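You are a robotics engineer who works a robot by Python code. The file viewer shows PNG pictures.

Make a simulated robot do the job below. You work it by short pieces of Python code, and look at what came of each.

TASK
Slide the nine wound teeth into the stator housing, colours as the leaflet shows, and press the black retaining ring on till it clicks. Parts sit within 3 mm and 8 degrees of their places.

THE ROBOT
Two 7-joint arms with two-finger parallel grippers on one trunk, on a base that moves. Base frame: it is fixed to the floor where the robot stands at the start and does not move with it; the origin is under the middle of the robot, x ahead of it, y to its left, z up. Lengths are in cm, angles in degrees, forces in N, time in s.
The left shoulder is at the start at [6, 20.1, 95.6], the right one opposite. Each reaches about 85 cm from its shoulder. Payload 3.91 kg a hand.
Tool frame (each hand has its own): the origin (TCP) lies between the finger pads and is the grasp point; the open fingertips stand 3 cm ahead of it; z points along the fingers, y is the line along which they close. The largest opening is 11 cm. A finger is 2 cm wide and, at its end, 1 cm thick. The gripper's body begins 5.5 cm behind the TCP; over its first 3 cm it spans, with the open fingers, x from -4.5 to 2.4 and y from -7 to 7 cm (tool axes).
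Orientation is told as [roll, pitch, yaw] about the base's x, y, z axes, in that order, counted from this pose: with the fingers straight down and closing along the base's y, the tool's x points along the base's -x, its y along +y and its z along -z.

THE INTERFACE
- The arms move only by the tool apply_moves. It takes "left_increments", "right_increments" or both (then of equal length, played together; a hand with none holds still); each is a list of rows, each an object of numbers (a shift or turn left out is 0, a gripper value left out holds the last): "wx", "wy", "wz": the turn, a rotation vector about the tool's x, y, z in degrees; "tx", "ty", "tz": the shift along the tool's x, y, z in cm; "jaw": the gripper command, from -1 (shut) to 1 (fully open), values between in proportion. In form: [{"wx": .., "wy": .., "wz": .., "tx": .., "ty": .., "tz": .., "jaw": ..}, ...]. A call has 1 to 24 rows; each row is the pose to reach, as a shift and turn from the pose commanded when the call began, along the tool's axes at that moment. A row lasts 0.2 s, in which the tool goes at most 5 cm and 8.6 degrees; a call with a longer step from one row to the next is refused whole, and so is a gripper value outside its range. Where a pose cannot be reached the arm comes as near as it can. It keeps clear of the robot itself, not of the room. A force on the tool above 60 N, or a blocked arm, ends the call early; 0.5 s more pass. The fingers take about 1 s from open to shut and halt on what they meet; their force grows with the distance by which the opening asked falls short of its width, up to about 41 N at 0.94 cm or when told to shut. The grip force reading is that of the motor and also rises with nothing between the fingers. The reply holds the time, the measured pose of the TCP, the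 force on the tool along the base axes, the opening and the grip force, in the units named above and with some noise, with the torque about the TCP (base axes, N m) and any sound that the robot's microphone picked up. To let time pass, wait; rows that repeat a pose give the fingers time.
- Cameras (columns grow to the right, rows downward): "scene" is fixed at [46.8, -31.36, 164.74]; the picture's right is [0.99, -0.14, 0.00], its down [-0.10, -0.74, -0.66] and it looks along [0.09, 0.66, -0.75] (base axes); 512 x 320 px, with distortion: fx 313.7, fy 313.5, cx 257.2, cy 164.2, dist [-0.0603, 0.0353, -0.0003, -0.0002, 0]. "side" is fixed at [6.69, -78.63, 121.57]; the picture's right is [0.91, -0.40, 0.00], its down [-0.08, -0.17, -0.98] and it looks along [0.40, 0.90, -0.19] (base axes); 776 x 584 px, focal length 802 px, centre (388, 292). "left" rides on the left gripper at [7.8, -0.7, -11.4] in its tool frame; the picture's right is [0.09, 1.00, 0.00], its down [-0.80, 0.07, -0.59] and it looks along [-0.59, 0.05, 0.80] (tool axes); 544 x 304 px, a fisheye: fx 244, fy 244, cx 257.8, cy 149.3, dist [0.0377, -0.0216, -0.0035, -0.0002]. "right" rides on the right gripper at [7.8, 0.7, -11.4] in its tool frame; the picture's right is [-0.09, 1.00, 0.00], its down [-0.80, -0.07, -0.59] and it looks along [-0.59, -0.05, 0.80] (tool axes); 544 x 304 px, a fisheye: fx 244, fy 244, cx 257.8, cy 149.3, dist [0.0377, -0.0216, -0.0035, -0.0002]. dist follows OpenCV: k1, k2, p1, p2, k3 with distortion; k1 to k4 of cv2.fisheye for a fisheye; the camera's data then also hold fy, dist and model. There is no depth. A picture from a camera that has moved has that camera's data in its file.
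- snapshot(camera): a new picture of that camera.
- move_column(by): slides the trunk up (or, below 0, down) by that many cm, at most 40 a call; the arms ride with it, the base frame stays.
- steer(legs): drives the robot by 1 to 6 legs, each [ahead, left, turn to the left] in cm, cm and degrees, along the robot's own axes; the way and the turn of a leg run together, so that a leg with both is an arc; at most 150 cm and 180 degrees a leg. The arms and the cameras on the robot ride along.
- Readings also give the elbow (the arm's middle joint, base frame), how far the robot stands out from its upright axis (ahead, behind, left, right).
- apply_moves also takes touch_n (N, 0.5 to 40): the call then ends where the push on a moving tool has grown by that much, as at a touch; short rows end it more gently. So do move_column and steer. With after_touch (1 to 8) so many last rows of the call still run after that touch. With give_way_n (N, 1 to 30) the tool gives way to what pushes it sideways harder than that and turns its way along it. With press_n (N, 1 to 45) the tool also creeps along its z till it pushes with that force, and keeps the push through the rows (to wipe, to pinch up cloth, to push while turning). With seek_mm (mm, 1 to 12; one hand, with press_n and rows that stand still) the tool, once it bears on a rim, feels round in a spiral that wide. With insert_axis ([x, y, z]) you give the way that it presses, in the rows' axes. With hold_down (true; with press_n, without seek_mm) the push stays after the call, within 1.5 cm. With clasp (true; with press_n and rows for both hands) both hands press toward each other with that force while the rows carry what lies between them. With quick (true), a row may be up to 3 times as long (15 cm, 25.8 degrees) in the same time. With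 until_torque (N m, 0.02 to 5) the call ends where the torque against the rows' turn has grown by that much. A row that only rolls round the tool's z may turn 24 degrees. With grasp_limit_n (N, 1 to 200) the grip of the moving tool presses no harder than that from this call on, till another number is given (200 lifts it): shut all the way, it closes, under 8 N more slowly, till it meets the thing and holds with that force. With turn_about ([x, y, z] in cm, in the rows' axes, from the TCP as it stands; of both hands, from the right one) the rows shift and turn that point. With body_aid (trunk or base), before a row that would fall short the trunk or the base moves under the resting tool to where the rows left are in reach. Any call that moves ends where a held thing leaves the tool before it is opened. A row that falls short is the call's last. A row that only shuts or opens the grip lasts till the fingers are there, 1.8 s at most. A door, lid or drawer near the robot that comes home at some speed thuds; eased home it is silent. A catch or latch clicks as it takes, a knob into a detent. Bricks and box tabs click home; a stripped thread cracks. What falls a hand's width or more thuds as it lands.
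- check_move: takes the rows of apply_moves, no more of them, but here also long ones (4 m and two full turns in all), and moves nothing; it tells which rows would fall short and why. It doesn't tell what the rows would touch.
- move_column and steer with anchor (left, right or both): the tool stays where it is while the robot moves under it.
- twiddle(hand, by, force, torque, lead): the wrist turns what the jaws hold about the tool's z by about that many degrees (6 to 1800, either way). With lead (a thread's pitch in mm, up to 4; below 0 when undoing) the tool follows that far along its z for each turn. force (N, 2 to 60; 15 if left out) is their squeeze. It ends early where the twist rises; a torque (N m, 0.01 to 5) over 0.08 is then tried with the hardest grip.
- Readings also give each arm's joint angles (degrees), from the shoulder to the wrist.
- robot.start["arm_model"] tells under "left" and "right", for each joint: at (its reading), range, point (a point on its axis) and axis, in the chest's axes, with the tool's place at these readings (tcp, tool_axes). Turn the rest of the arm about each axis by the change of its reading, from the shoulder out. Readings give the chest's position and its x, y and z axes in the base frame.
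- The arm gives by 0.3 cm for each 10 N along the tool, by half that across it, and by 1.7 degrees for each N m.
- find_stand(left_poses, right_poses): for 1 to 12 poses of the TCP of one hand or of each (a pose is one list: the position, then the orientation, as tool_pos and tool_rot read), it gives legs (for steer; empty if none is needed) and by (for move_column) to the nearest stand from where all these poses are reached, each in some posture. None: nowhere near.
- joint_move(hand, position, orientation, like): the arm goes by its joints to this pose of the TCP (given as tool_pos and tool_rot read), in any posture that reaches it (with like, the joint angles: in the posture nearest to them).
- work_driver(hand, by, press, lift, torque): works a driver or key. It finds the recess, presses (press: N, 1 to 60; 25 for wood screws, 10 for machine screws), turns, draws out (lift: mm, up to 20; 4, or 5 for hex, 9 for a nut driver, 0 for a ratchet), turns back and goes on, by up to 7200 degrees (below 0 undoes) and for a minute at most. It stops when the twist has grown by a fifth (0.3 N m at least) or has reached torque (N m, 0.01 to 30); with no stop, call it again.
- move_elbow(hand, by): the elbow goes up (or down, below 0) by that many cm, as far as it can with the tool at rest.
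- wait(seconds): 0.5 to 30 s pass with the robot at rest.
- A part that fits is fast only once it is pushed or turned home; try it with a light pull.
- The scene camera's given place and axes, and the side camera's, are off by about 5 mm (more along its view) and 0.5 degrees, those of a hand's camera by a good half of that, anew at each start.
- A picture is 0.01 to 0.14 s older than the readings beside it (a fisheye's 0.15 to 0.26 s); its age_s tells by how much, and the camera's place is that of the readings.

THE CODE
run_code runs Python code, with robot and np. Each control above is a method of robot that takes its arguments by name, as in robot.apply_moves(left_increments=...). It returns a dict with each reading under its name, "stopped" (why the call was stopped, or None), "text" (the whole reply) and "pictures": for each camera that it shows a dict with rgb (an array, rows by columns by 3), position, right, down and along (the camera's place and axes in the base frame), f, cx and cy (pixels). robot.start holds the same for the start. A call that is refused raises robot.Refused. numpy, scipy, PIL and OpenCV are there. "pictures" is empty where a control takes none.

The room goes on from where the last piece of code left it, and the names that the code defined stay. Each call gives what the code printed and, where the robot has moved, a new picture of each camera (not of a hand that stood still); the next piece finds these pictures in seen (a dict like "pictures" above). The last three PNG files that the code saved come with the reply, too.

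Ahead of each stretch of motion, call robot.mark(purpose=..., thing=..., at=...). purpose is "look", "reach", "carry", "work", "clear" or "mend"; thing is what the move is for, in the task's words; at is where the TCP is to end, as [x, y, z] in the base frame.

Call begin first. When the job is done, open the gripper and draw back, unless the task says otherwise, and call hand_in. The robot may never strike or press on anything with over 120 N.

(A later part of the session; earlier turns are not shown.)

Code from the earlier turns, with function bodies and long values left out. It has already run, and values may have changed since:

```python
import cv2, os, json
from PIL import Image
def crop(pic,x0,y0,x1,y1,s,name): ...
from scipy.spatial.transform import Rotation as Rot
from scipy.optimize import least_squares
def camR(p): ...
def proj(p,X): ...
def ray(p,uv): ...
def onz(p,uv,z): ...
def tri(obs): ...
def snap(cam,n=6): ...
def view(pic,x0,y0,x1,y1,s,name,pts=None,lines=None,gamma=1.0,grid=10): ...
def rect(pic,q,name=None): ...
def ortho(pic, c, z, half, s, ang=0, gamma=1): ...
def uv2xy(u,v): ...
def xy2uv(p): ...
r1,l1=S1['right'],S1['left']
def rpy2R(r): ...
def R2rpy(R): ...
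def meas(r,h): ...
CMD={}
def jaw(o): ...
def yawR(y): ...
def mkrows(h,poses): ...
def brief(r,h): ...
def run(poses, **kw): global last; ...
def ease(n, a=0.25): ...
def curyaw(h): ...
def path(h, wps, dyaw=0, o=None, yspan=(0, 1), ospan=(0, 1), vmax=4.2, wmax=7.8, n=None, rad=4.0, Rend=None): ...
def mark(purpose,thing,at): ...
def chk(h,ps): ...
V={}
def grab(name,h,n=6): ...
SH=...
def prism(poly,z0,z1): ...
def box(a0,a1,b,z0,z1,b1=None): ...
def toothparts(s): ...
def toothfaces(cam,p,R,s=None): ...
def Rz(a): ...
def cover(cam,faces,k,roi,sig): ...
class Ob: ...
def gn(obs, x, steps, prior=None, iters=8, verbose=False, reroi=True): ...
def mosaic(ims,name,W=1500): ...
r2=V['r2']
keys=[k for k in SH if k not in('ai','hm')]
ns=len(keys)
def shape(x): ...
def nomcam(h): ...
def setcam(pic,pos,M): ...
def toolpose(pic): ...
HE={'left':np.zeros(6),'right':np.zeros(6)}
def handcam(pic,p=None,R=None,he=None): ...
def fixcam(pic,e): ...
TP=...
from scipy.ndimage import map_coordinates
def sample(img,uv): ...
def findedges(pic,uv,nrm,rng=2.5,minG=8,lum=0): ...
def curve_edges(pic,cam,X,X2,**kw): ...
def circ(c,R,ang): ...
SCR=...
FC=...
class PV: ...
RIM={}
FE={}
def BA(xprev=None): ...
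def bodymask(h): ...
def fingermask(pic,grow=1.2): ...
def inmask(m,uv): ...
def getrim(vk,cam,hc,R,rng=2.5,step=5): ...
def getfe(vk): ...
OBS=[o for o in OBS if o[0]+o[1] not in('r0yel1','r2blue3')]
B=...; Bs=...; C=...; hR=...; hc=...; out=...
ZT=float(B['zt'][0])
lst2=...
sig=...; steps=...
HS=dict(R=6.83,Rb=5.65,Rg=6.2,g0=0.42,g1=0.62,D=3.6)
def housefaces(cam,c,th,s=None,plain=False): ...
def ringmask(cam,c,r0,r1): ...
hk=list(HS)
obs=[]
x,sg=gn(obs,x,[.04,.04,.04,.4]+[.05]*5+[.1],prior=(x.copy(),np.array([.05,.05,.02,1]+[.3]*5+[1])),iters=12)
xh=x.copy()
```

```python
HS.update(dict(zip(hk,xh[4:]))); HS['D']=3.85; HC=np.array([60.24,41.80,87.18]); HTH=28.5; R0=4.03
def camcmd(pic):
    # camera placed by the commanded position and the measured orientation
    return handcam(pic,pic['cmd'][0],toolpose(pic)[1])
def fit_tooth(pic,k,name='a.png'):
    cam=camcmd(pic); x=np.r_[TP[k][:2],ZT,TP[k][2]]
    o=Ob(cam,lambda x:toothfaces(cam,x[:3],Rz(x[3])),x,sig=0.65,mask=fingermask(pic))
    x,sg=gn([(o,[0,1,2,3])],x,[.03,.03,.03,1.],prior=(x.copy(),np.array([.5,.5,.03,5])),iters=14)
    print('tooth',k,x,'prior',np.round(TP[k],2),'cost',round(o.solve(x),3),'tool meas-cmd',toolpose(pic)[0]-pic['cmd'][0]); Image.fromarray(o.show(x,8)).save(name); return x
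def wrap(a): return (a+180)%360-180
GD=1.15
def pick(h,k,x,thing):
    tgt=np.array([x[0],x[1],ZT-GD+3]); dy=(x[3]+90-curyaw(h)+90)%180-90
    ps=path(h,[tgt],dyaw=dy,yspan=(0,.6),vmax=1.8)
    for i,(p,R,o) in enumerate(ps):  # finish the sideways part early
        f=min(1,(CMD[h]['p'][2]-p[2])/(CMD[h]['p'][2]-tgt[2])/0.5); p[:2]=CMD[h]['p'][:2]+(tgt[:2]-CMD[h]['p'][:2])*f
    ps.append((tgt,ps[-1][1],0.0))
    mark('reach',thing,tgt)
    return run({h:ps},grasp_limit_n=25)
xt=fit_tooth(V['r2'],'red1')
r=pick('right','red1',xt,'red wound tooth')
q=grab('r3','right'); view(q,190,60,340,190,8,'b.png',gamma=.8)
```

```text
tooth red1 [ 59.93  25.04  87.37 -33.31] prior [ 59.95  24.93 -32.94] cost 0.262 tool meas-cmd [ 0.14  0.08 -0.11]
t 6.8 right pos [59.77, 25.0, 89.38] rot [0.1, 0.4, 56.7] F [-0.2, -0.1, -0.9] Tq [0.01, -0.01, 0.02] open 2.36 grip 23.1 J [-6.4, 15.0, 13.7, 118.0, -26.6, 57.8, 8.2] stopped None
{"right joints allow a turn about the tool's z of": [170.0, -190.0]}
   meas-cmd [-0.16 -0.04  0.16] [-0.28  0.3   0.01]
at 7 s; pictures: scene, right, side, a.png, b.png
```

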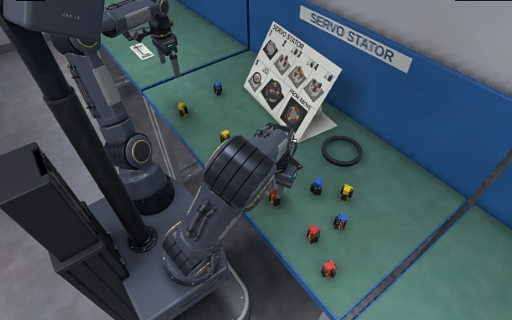

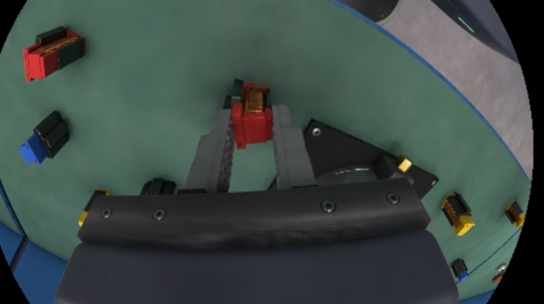

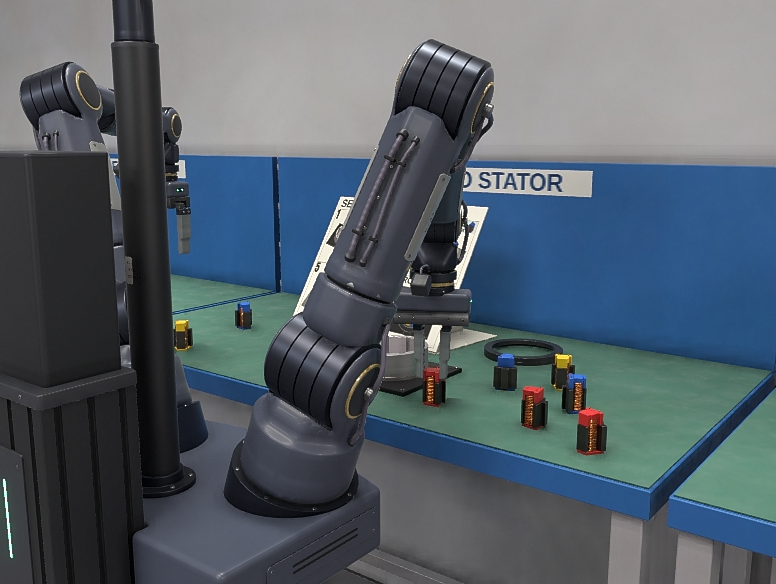

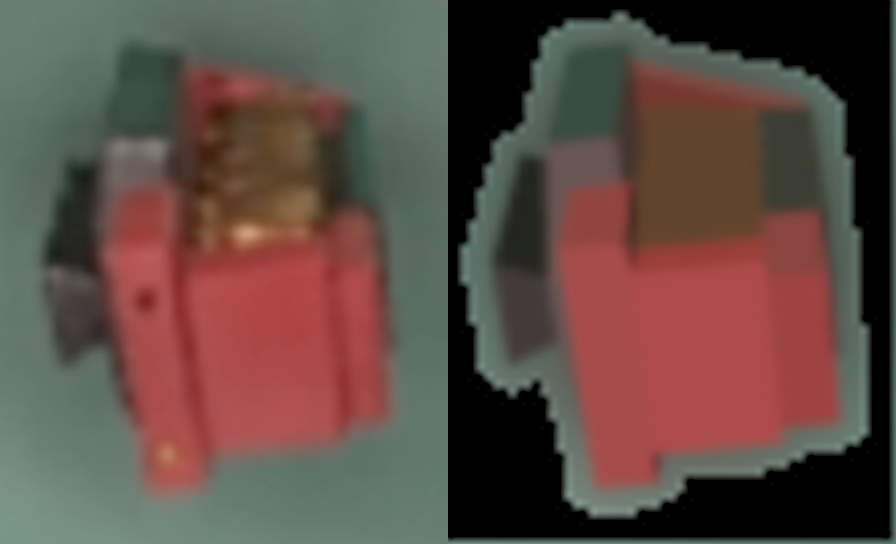

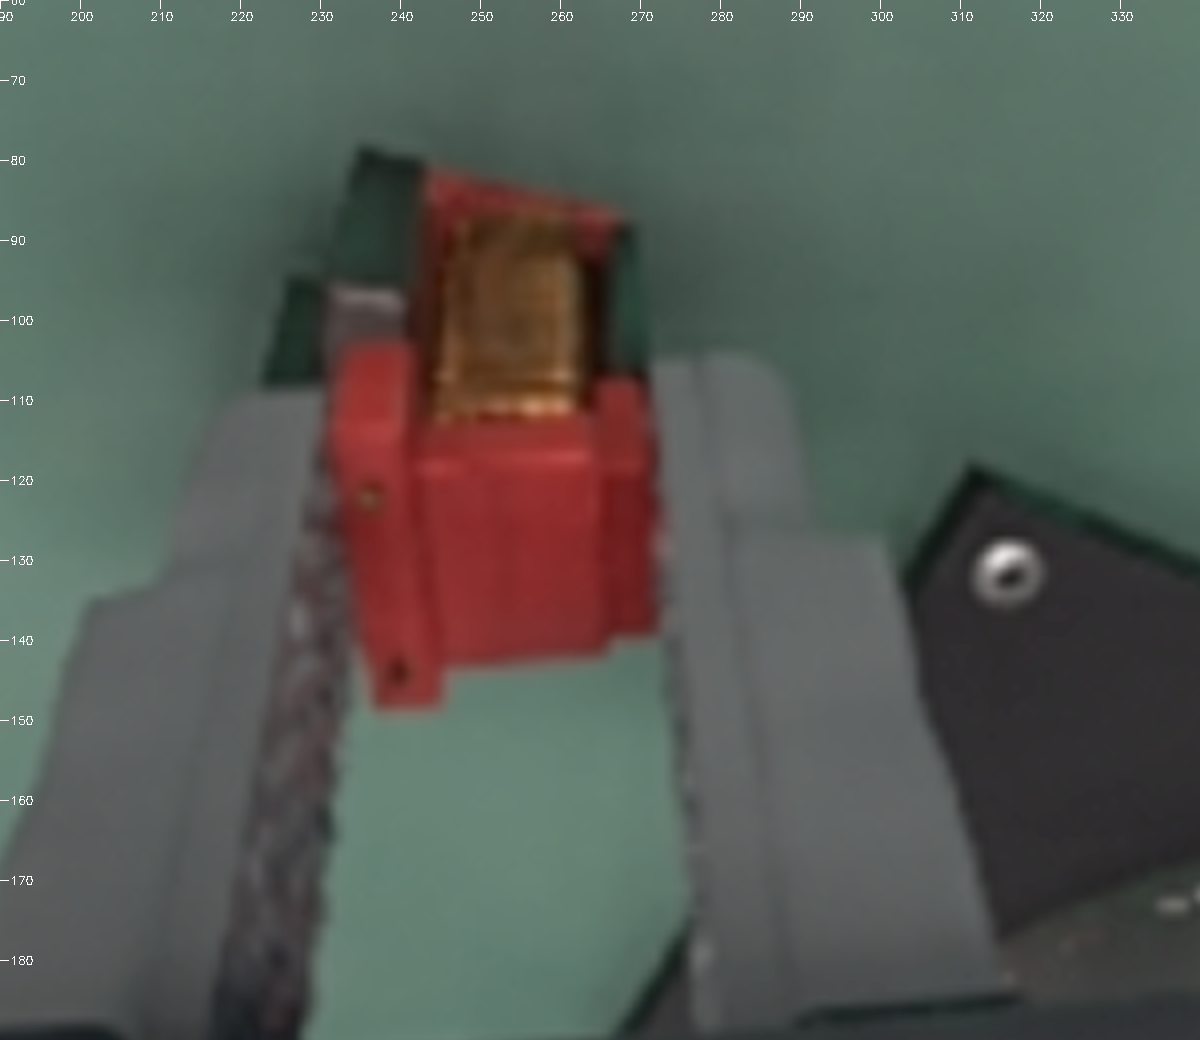

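```python
def fit_inhand(pic,sgn,x0=None,sig=None,name='a.png',extra=None):
    # tooth pose in the tool frame; sgn=+1 if the dovetail points along tool +y
    cam=handcam(pic,np.zeros(3),np.eye(3)); Rb=np.array([[0,sgn,0],[sgn,0,0],[0,0,-1.]])
    x=np.r_[0,0,3-GD,0,0,0] if x0 is None else np.array(x0,float)
    m=fingermask(pic,1.0)
    if extra is not None: m=m*extra
    o=Ob(cam,lambda x:toothfaces(cam,x[:3],Rot.from_rotvec(x[3:],degrees=True).as_matrix()@Rb),x,sig=0.65,mask=m,pad=2)
    x,sg=gn([(o,list(range(6)))],x,[.025]*3+[.7]*3,prior=(x.copy(),np.array(sig if sig is not None else [.3,.1,.1,.3,.3,.5])),iters=14)
    print('inhand',x,'sd',sg,'cost',round(o.solve(x),3))
    if name: Image.fromarray(o.show(x,8)).save(name)
    return x,Rot.from_rotvec(x[3:],degrees=True).as_matrix()@Rb,o
def inhand0(pic,xt):
    p,R=toolpose(pic); sgn=1 if R[:2,1]@Rz(xt[3])[:2,0]>0 else -1
    Rb=np.array([[0,sgn,0],[sgn,0,0],[0,0,-1.]]); w=Rot.from_matrix(R.T@Rz(xt[3])@Rb.T).as_rotvec(degrees=True); w[0]=0; w[2]=0
    return sgn,np.r_[0,0,3-GD,w]
sgn,x0=inhand0(V['r3'],xt); print(sgn,x0)
xi,Ri,o=fit_inhand(V['r3'],sgn,x0)
xi2,_,_=fit_inhand(V['r3'],sgn,x0,sig=[.3,.3,.3,3,3,3],name=None)
def slotpose(i,hc=None,th=None):
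    hc=HC if hc is None else hc; a=(HTH if th is None else th)+40*i
    return hc+Rz(a)@[R0,0,0],Rz(a)
def carry(h,i,xi,Ri,thing,dyaw_hint=None,gap=0.7,apex=1.6,via=None):
    ps_,Rs=slotpose(i); top=ps_+[0,0,gap+SH['H']]; Rt=Rs@Ri.T; yaw=R2rpy(Rt)[2]; Rt=yawR(yaw)
    tgt=top-Rt@xi[:3]; dy=wrap(yaw-curyaw(h))
    if dyaw_hint is not None: dy+=360*round((dyaw_hint-dy)/360)
    p0=CMD[h]['p']; zt=tgt[2]+apex; d=tgt-p0; d[2]=0; u=d/np.linalg.norm(d)
    w1=np.r_[p0[:2]+u[:2]*0.5,zt]; w2=np.r_[tgt[:2]-u[:2]*1.5,zt]
    ps=path(h,[w1]+(via or [])+[w2,tgt],dyaw=dy,yspan=(0.1,0.95),rad=4.5)
    print('rows',len(ps),'dyaw',round(dy,1),chk(h,ps[:24]),'target',tgt)
    return ps,tgt
ps,tgt=carry('right',0,xi,Ri,'red wound tooth')
for p,R,o_ in ps: print(p,round(R2rpy(R)[2],1),round(np.linalg.norm(p[:2]-HC[:2]),1))
```

```text
-1 [ 0.    0.    1.85  0.   -0.4   0.  ]
inhand [-0.15  0.06  1.94  0.28 -0.68  0.43] sd [0.02 0.01 0.02 0.19 0.2  0.26] cost 0.308
inhand [-0.13  0.06  1.93  0.7  -1.02  1.08] sd [0.02 0.01 0.03 0.21 0.27 0.31] cost 0.307
rows 13 dyaw 62.2 every row is in reach target [63.91 43.62 95.16]
[59.94 25.06 89.62] 56.7 16.7
[59.95 25.14 90.81] 56.7 16.7
[59.98 25.27 92.8 ] 59.8 16.5
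[60.13 25.98 95.2 ] 67.3 15.8
[60.58 28.07 96.55] 74.8 13.7
[61.12 30.58 96.76] 82.3 11.3
[61.66 33.09 96.76] 89.8 8.8
[62.19 35.61 96.76] 97.3 6.5
[62.73 38.13 96.76] 104.8 4.4
[63.27 40.62 96.64] 112.2 3.2
[63.67 42.5  96.22] 118.0 3.5
[63.85 43.36 95.45] 118.9 3.9
[63.91 43.62 95.16] 118.9 4.1
at 7 s; pictures: scene, side, a.png
```

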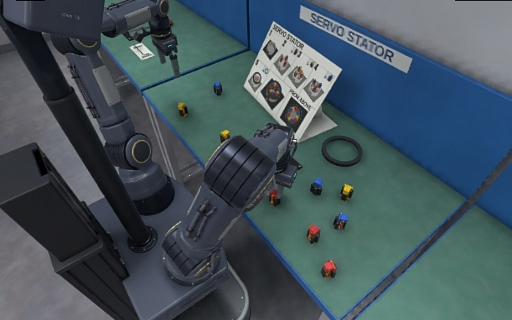

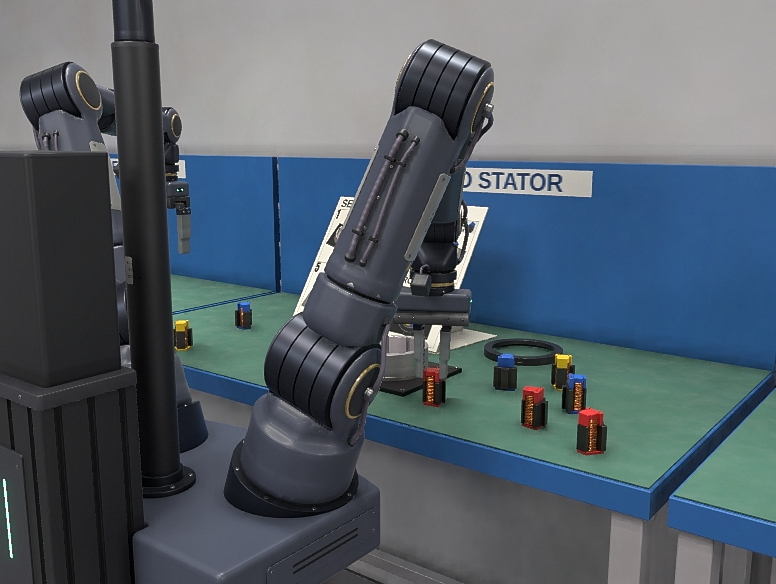

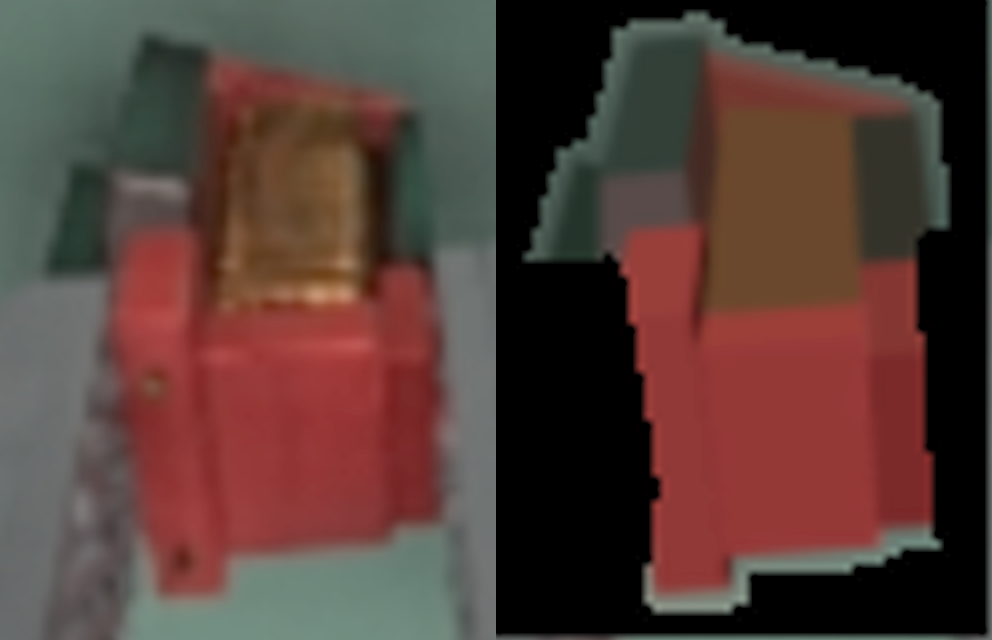

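```python
mark('carry','red wound tooth',tgt)
r=run({'right':ps})
q=grab('r4','right'); view(q,190,20,400,190,7,'b.png',gamma=.8)
```

```text
t 9.0 right pos [61.82, 33.84, 96.98] rot [0.3, 0.1, 91.9] F [-0.7, -0.7, -0.1] Tq [-0.01, 0.02, -0.01] open 0.69 grip 0.1 J [-11.6, 24.0, 21.6, 95.5, -26.2, 75.2, -21.1] stopped stopped in row 9 (right hand): the held thing left the tool; the commanded pose is now the measured one
{"right joints allow a turn about the tool's z of": [210.0, -180.0], 'stopped in row 9 (right hand)': 'the held thing left the tool; the commanded pose is now the measured one'}
   meas-cmd [0. 0. 0.] [0. 0. 0.]
at 9 s; pictures: scene, right, side, b.png
```

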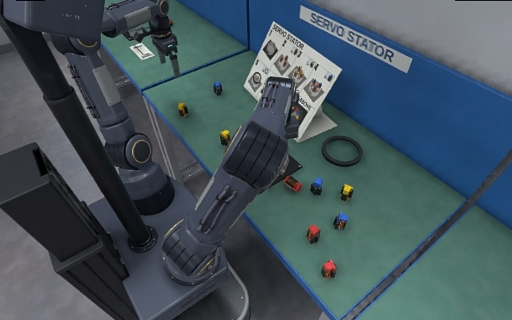

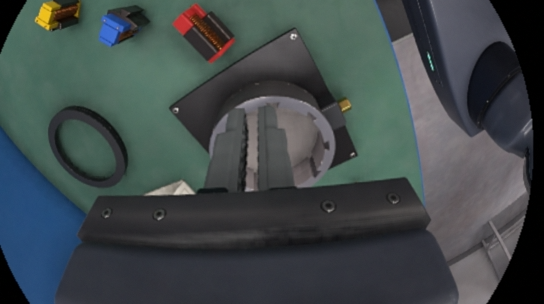

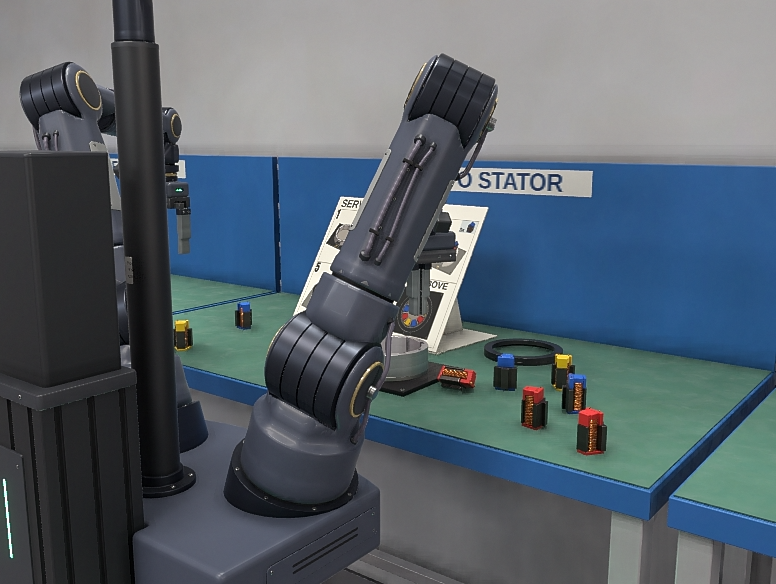

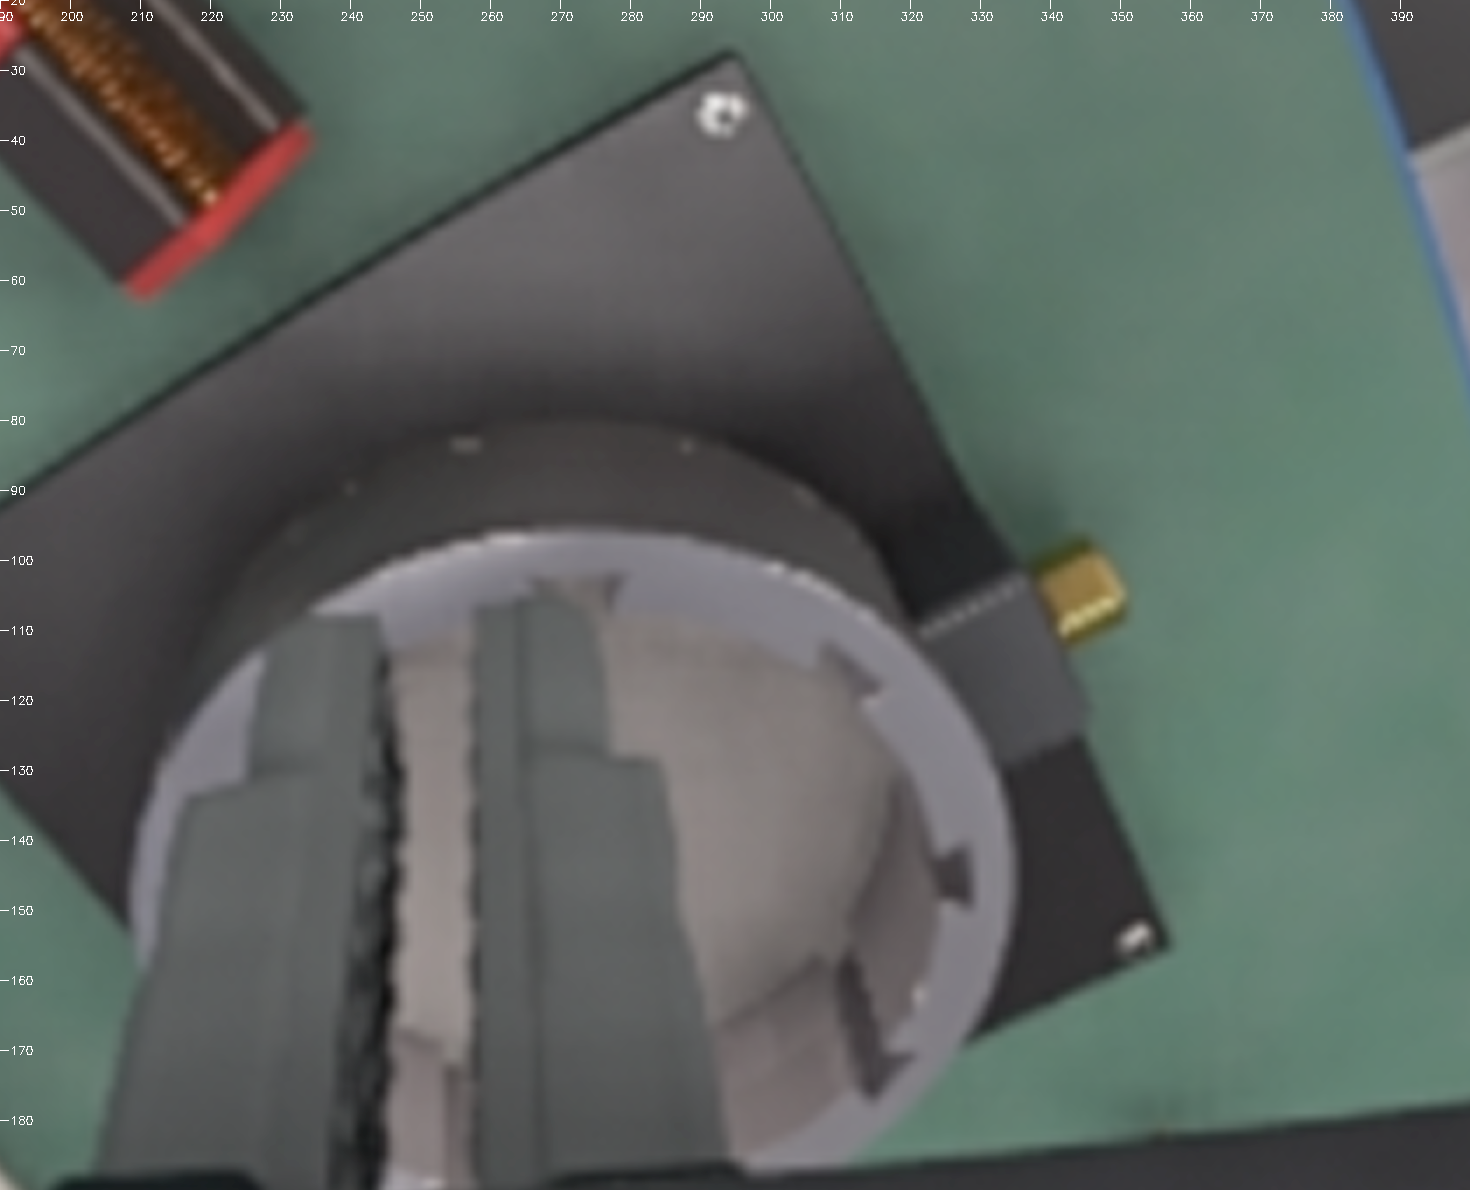

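```python
print(r['text'])
def prism(poly,z0,z1):
    poly=np.array(poly,float); n=len(poly); F=[]
    F.append((np.c_[poly,np.full(n,z1)],np.array([0,0,1.])))
    F.append((np.c_[poly,np.full(n,z0)],np.array([0,0,-1.])))
    for i in range(n):
        p,q=poly[i],poly[(i+1)%n]; nn=np.array([q[1]-p[1],p[0]-q[0],0.])
        F.append((np.array([[*p,z0],[*q,z0],[*q,z1],[*p,z1]]),nn))
    return F
def toothfaces(cam,p,R,s=None):
    s=s or SH; bottom,slabs,k=toothparts(s); c=R.T@(cam['position']-p)
    order=sorted(slabs,key=lambda t:-max(t[0][0]-c[0],c[0]-t[0][1]))
    up=c[2]>s['hi']-s['H']; body=[f for t in order for f in (t[1] if up else t[1][::-1])]
    F=bottom+body if c[2]>s['hb']-s['H'] else body+bottom
    return [(v@R.T+p,l) for v,n,l in F if n@(c-v[0])>0],k
S4={c:snap(c,10) for c in['scene','side']}
V['sd4']=dict(S4['side'],hand=None); V['sc4']=dict(S4['scene'],hand=None)
sdC=fixcam(S4['side'],B['esd']); scC=fixcam(S4['scene'],B['esc']); c4=handcam(V['r4'])
view(V['r4'],160,0,250,75,12,'a.png',gamma=.7)
view(sdC,425,350,490,400,16,'b.png',gamma=.7)
view(scC,275,168,312,200,20,'c.png',gamma=.7)
print(onz(c4,[(184,14),(221,51)],83.8))
```

```text
time: 9.0
left_tool_pos: [29.05, 77.85, 103.31]
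left_tool_rot: [-0.1, 0.1, 28.7]
left_wrist_force: [-0.1, -0.1, 0.2]
left_wrist_torque: [0.0, 0.02, 0.03]
left_opening: 10.99
left_grip_force: 0.1
left_joint angles: [28.4, 1.1, 0.4, 85.4, -17.7, 84.1, -27.6]
left_elbow: [11.86, 52.12, 127.3]
right_tool_pos: [61.82, 33.84, 96.98]
right_tool_rot: [0.3, 0.1, 91.9]
right_wrist_force: [-0.7, -0.7, -0.1]
right_wrist_torque: [-0.01, 0.02, -0.01]
right_opening: 0.69
right_grip_force: 0.1
right_joint angles: [-11.6, 24.0, 21.6, 95.5, -26.2, 75.2, -21.1]
right_elbow: [51.85, 5.43, 125.44]
right joints allow a turn about the tool's z of: [210.0, -180.0]
trunk travel left (down, up): [-40.0, 19.0]
robot x, y, heading: [20.87, 20.61, 28.8]
stands out: [48.0, 28.7, 53.5, 35.4]
chest position: [21.21, 21.03, 95.6]
chest axes: [[0.8782, 0.4784, -0.0012], [-0.4784, 0.8782, -0.0006], [0.0008, 0.0011, 1.0]]
stopped in row 9 (right hand): the held thing left the tool; the commanded pose is now the measured one
[[68.04 27.32 83.8 ]
 [64.88 31.46 83.8 ]]
at 9 s; pictures: a.png, b.png, c.png
```

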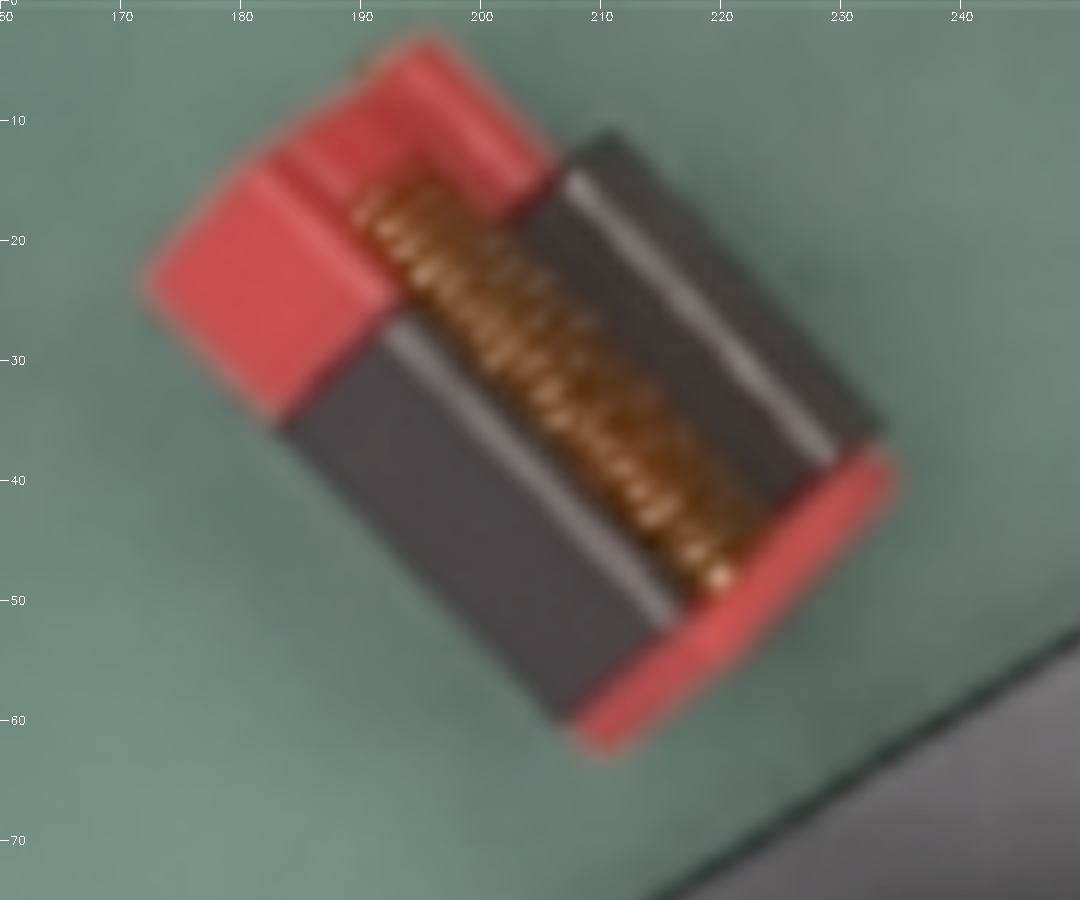

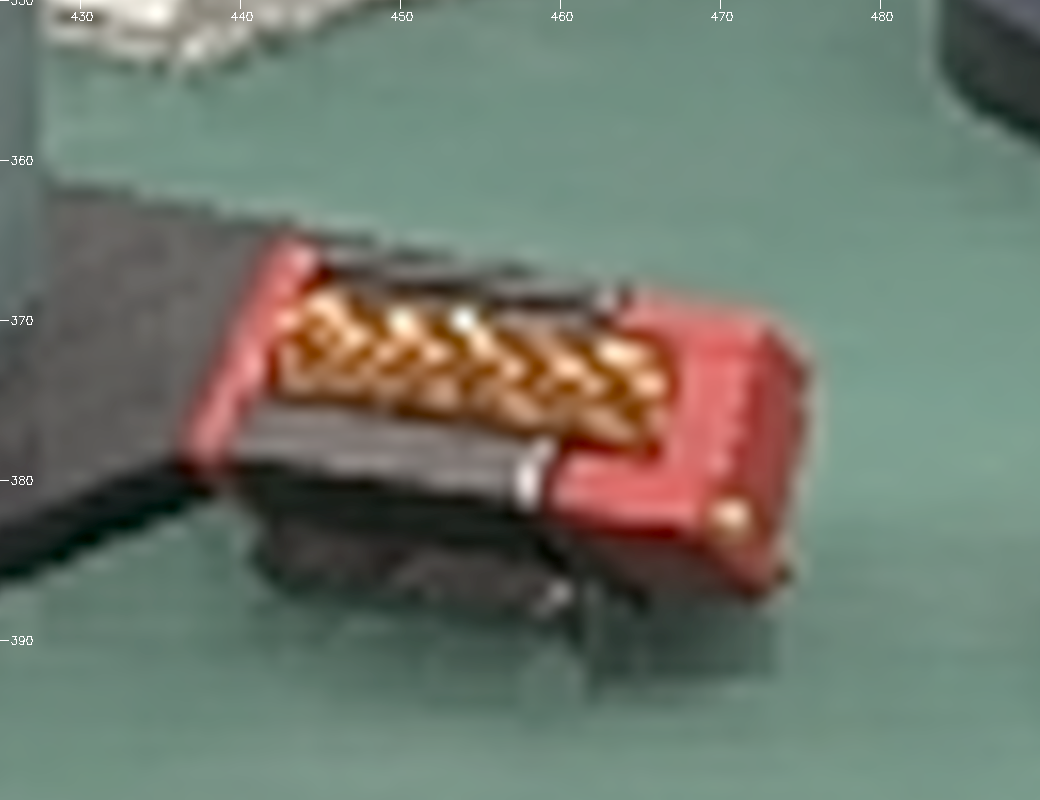

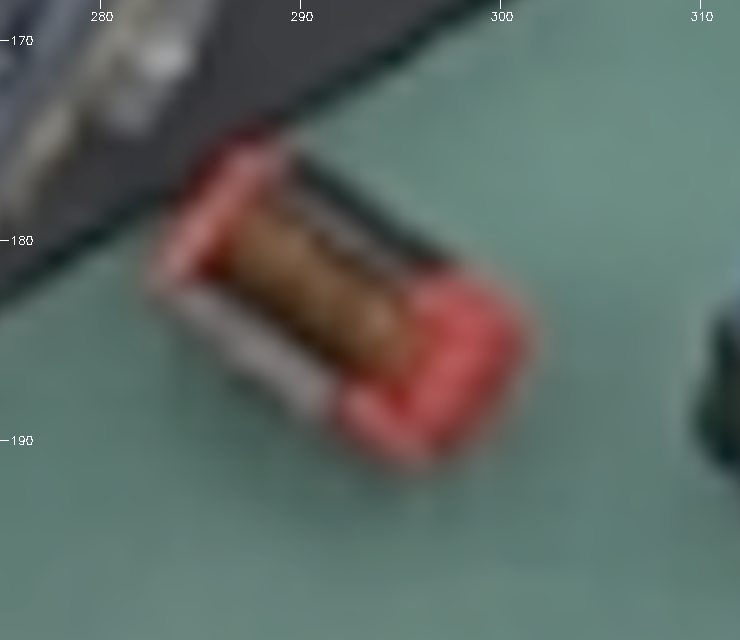

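```python
def lyingR(az,roll,el=0):
    zt=np.array([np.cos(np.radians(az))*np.cos(np.radians(el)),np.sin(np.radians(az))*np.cos(np.radians(el)),np.sin(np.radians(el))])
    hz=np.cross(zt,[0,0,1]); hz/=np.linalg.norm(hz)   # horizontal, to the right of the axis
    dn=np.cross(zt,hz); a=dn*np.cos(np.radians(roll))+hz*np.sin(np.radians(roll))
    return np.c_[a,np.cross(zt,a),zt]
x=np.array([68.0,27.4,84.2,-52,33,0.]); print(lyingR(*x[3:]))
obs=[(Ob(cam,lambda x,cam=cam:toothfaces(cam,x[:3],lyingR(*x[3:])),x,sig=s_),list(range(6))) for cam,s_ in((c4,.65),(sdC,.45),(scC,.6))]
x,sg=gn(obs,x,[.04]*3+[1,1.5,1],prior=(x.copy(),np.array([1,1,1,10,20,2])),iters=25)
print(x,sg); xl=x.copy(); mosaic([o.show(x,8) for o,i in obs],'a.png')
RL=lyingR(*xl[3:]); bt,sl,k=toothparts(SH); allv=np.vstack([v for v,n,l in bt+[f for t in sl for f in t[1]]]); print('lowest',(allv@RL.T+xl[:3])[:,2].min(),'highest',(allv@RL.T+xl[:3])[:,2].max())
print(RL)
```

```text
[[-0.43  0.66  0.62]
 [-0.34  0.52 -0.79]
 [-0.84 -0.54  0.  ]]
[ 68.05  27.28  84.28 -54.04  33.67   0.06] [0.01 0.01 0.02 0.24 0.56 0.33]
lowest 82.17675808921695 highest 85.77243216889926
[[-0.45  0.67  0.59]
 [-0.33  0.49 -0.81]
 [-0.83 -0.55  0.  ]]
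at 9 s; pictures: a.png
```

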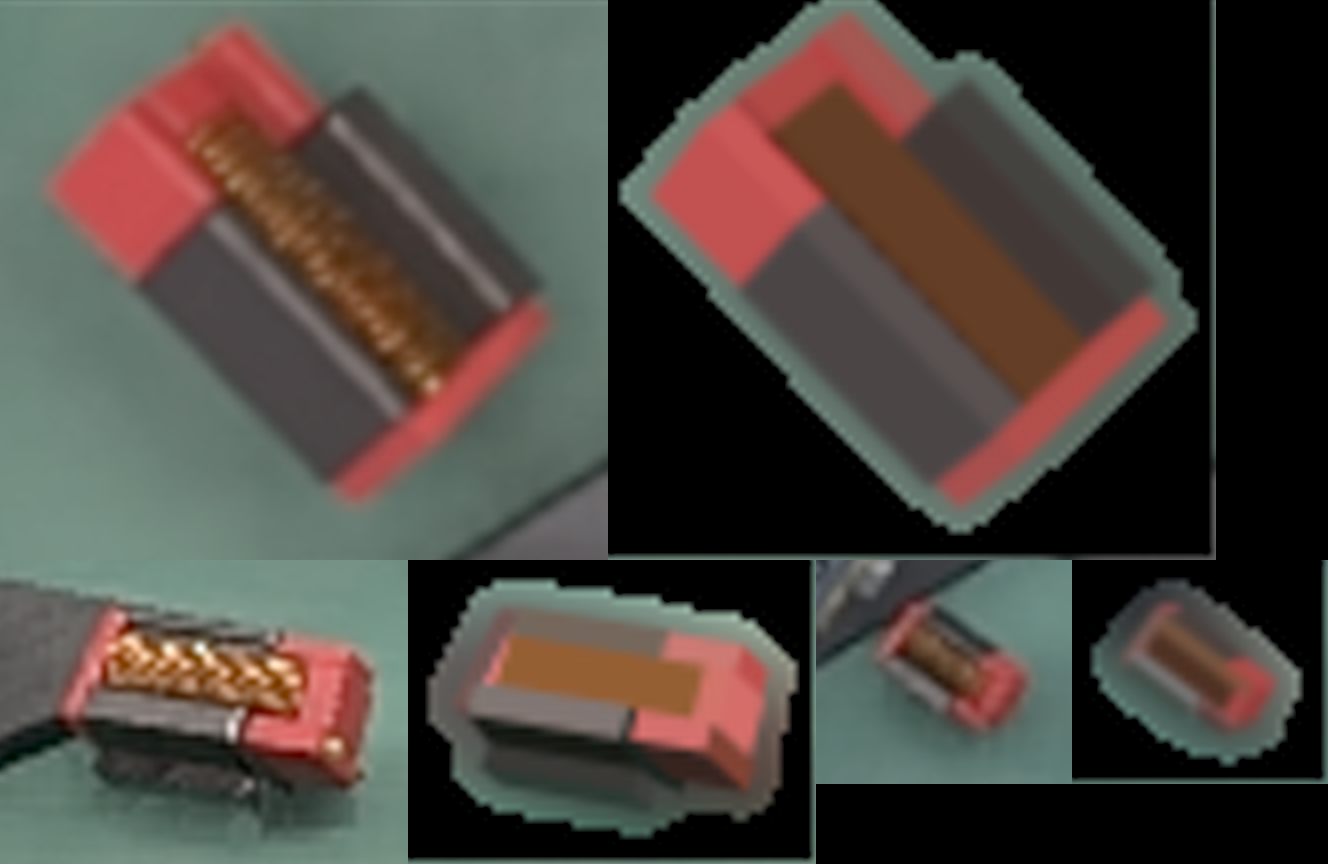

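```python
CMD['right']['p'],CMD['right']['R']=toolpose(V['r4']); CMD['right']['o']=0.69
V['r4']['cmd']=(CMD['right']['p'].copy(),CMD['right']['R'].copy())
# housing as seen from this pose (a check of the calibration)
def fit_house(pic,cam,occl=None,name='b.png',sigz=0.05,sigth=0.1,hc=None):
    hc=HC if hc is None else hc
    x=np.r_[hc,HTH]; m=ringmask(cam,hc,5.2,7.3)*fingermask(pic,2.5)
    if occl is not None: m=m*occl
    o=Ob(cam,lambda x:housefaces(cam,x[:3],x[3]),x,sig=0.65,mask=m)
    x,sg=gn([(o,[0,1,2,3])],x,[.03,.03,.03,.3],prior=(x.copy(),np.array([.5,.5,sigz,sigth])),iters=14)
    print('house',x,'sd',sg,'cost',round(o.solve(x),3))
    if name: Image.fromarray(o.show(x,4)).save(name)
    return x,o
fit_house(V['r4'],camcmd(V['r4']),sigz=.3,sigth=1)
def hover(h,k,thing,dyaw,wps=(),z=93.0,purpose='reach',ospan=(0,.8),yspan=(0,1)):
    tgt=[TP[k][0],TP[k][1],z]; ps=path(h,list(wps)+[tgt],dyaw=dyaw,o=4.4,ospan=ospan,yspan=yspan); print(len(ps),chk(h,ps))
    mark(purpose,thing,tgt); return run({h:ps})
r=hover('right','red2','red wound tooth',TP['red2'][2]+90-curyaw('right'))
q=grab('r5','right'); xt=fit_tooth(q,'red2')
```

```text
house [60.31 42.09 86.91 28.22] sd [0.01 0.01 0.02 0.15] cost 0.23
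10 every row is in reach
t 12.1 right pos [68.33, 10.69, 93.15] rot [0.0, 0.2, 35.4] F [-0.7, 0.6, 0.6] Tq [0.0, 0.02, -0.01] open 4.4 grip 0.1 J [9.8, 4.2, 1.7, 110.2, -22.3, 64.6, -5.4] stopped None
{"right joints allow a turn about the tool's z of": [180.0, -160.0]}
   meas-cmd [-0.08 -0.05  0.15] [-0.12  0.16  0.06]
tooth red2 [ 68.32  10.9   87.32 -54.16] prior [ 68.41  10.74 -54.66] cost 0.238 tool meas-cmd [ 0.02 -0.    0.14]
at 12 s; pictures: scene, right, side, b.png, a.png
```

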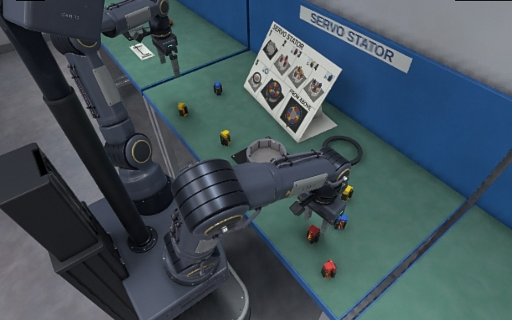

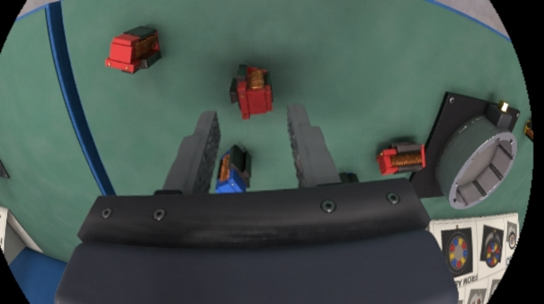

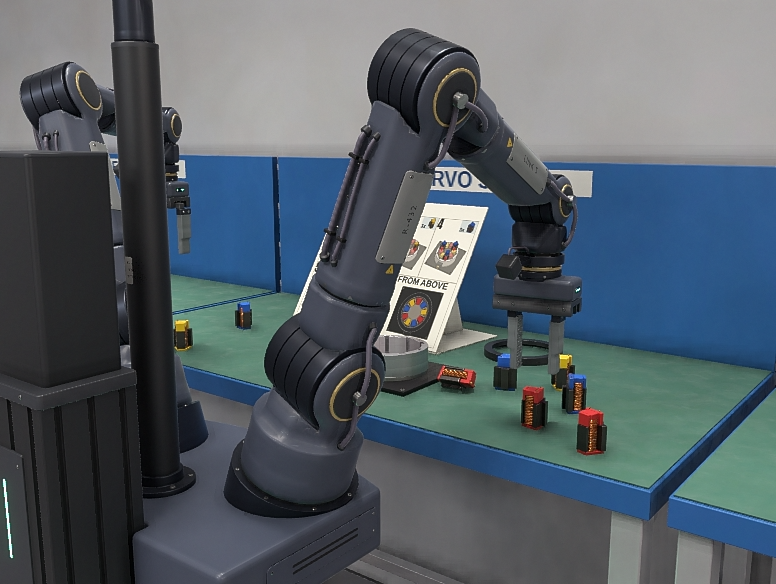

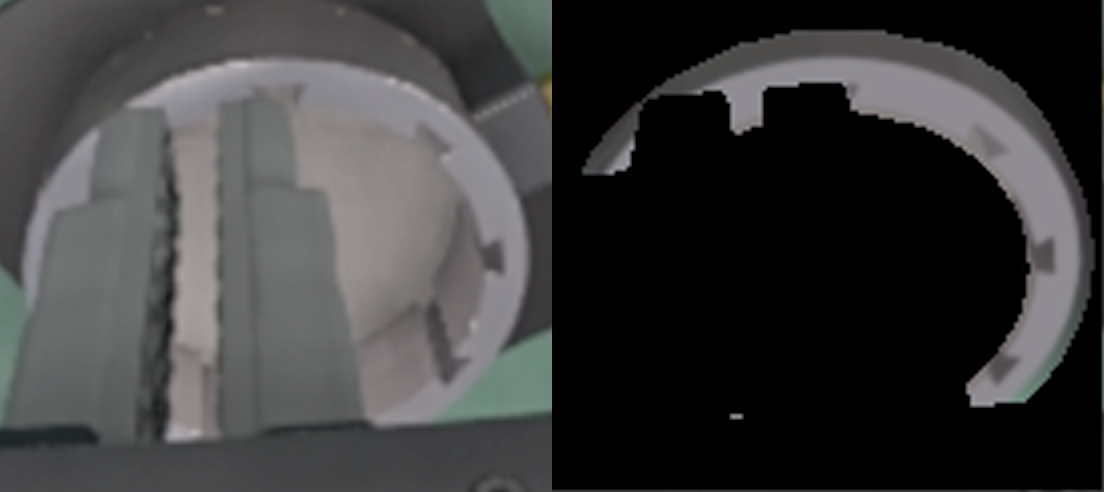

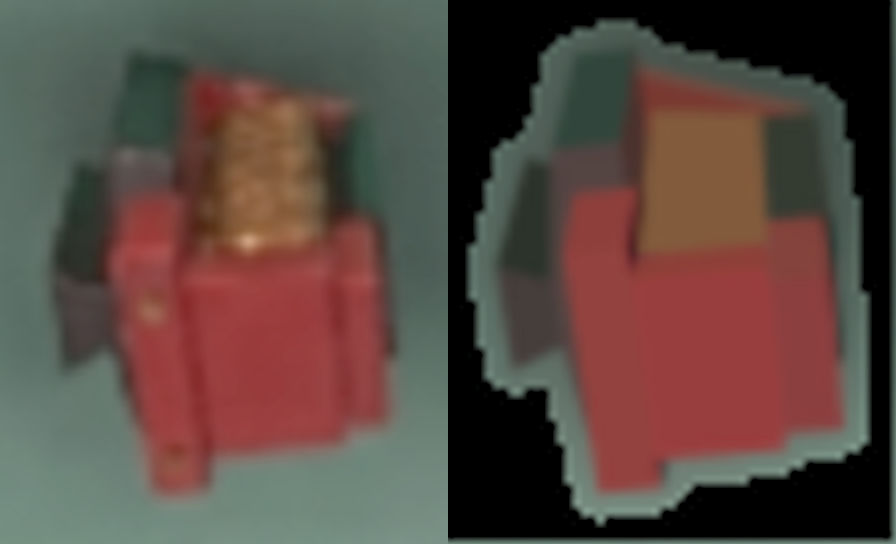

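```python
GD=1.35
def pick(h,k,x,thing,dz=0,purpose='reach',**kw):
    tgt=np.array([x[0],x[1],ZT-GD+3+dz]); dy=(x[3]+90-curyaw(h)+90)%180-90
    ps=path(h,[tgt],dyaw=dy,yspan=(0,.6),vmax=1.8)
    for i,(p,R,o) in enumerate(ps):  # finish the sideways part early
        f=min(1,(CMD[h]['p'][2]-p[2])/(CMD[h]['p'][2]-tgt[2])/0.5); p[:2]=CMD[h]['p'][:2]+(tgt[:2]-CMD[h]['p'][:2])*f
    ps.append((tgt,ps[-1][1],0.0))
    mark(purpose,thing,tgt)
    return run({h:ps},**kw)
r=pick('right','red2',xt,'red wound tooth',dz=-0.1,grasp_limit_n=200)
q=grab('r6','right'); sgn,x0=inhand0(q,xt); xi,Ri,o=fit_inhand(q,sgn,x0)
view(q,190,60,340,190,8,'b.png',gamma=.8)
if 2.0<r['right_opening']<2.6:
    tgt=CMD['right']['p']+[0,0,2.0]; mark('carry','red wound tooth',tgt)
    r=run({'right':[(p,R,0.0) for p,R,o in path('right',[tgt],n=3)]})
    q=grab('r7','right'); xi,Ri,o=fit_inhand(q,sgn,xi,sig=[.3,.1,.3,.5,2,.5],name='c.png')
```

```text
t 14.2 right pos [68.23, 10.78, 88.92] rot [-0.2, 0.0, 35.9] F [-0.5, 0.6, 0.6] Tq [-0.01, -0.02, 0.02] open 2.32 grip 40.5 J [10.9, 7.7, 0.5, 114.5, -24.1, 56.4, -4.5] stopped None
{"right joints allow a turn about the tool's z of": [180.0, -170.0]}
   meas-cmd [-0.09 -0.12 -0.  ] [-0.16 -0.12  0.06]
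inhand [-0.27  0.02  1.73 -0.16  0.02  0.64] sd [0.02 0.01 0.02 0.18 0.21 0.28] cost 0.293
t 15.1 right pos [68.29, 10.88, 90.97] rot [-0.2, 0.0, 35.9] F [-0.1, 0.1, -1.8] Tq [0.01, 0.0, -0.03] open 2.31 grip 41.1 J [10.2, 5.8, 1.1, 112.6, -23.2, 60.3, -5.0] stopped None
{"right joints allow a turn about the tool's z of": [180.0, -170.0]}
   meas-cmd [-0.03 -0.02  0.05] [-0.16 -0.12  0.06]
inhand [-0.4  -0.    1.89 -0.18  0.96  0.95] sd [0.02 0.01 0.03 0.21 0.26 0.3 ] cost 0.289
at 15 s; pictures: scene, right, side, a.png, b.png, c.png
```

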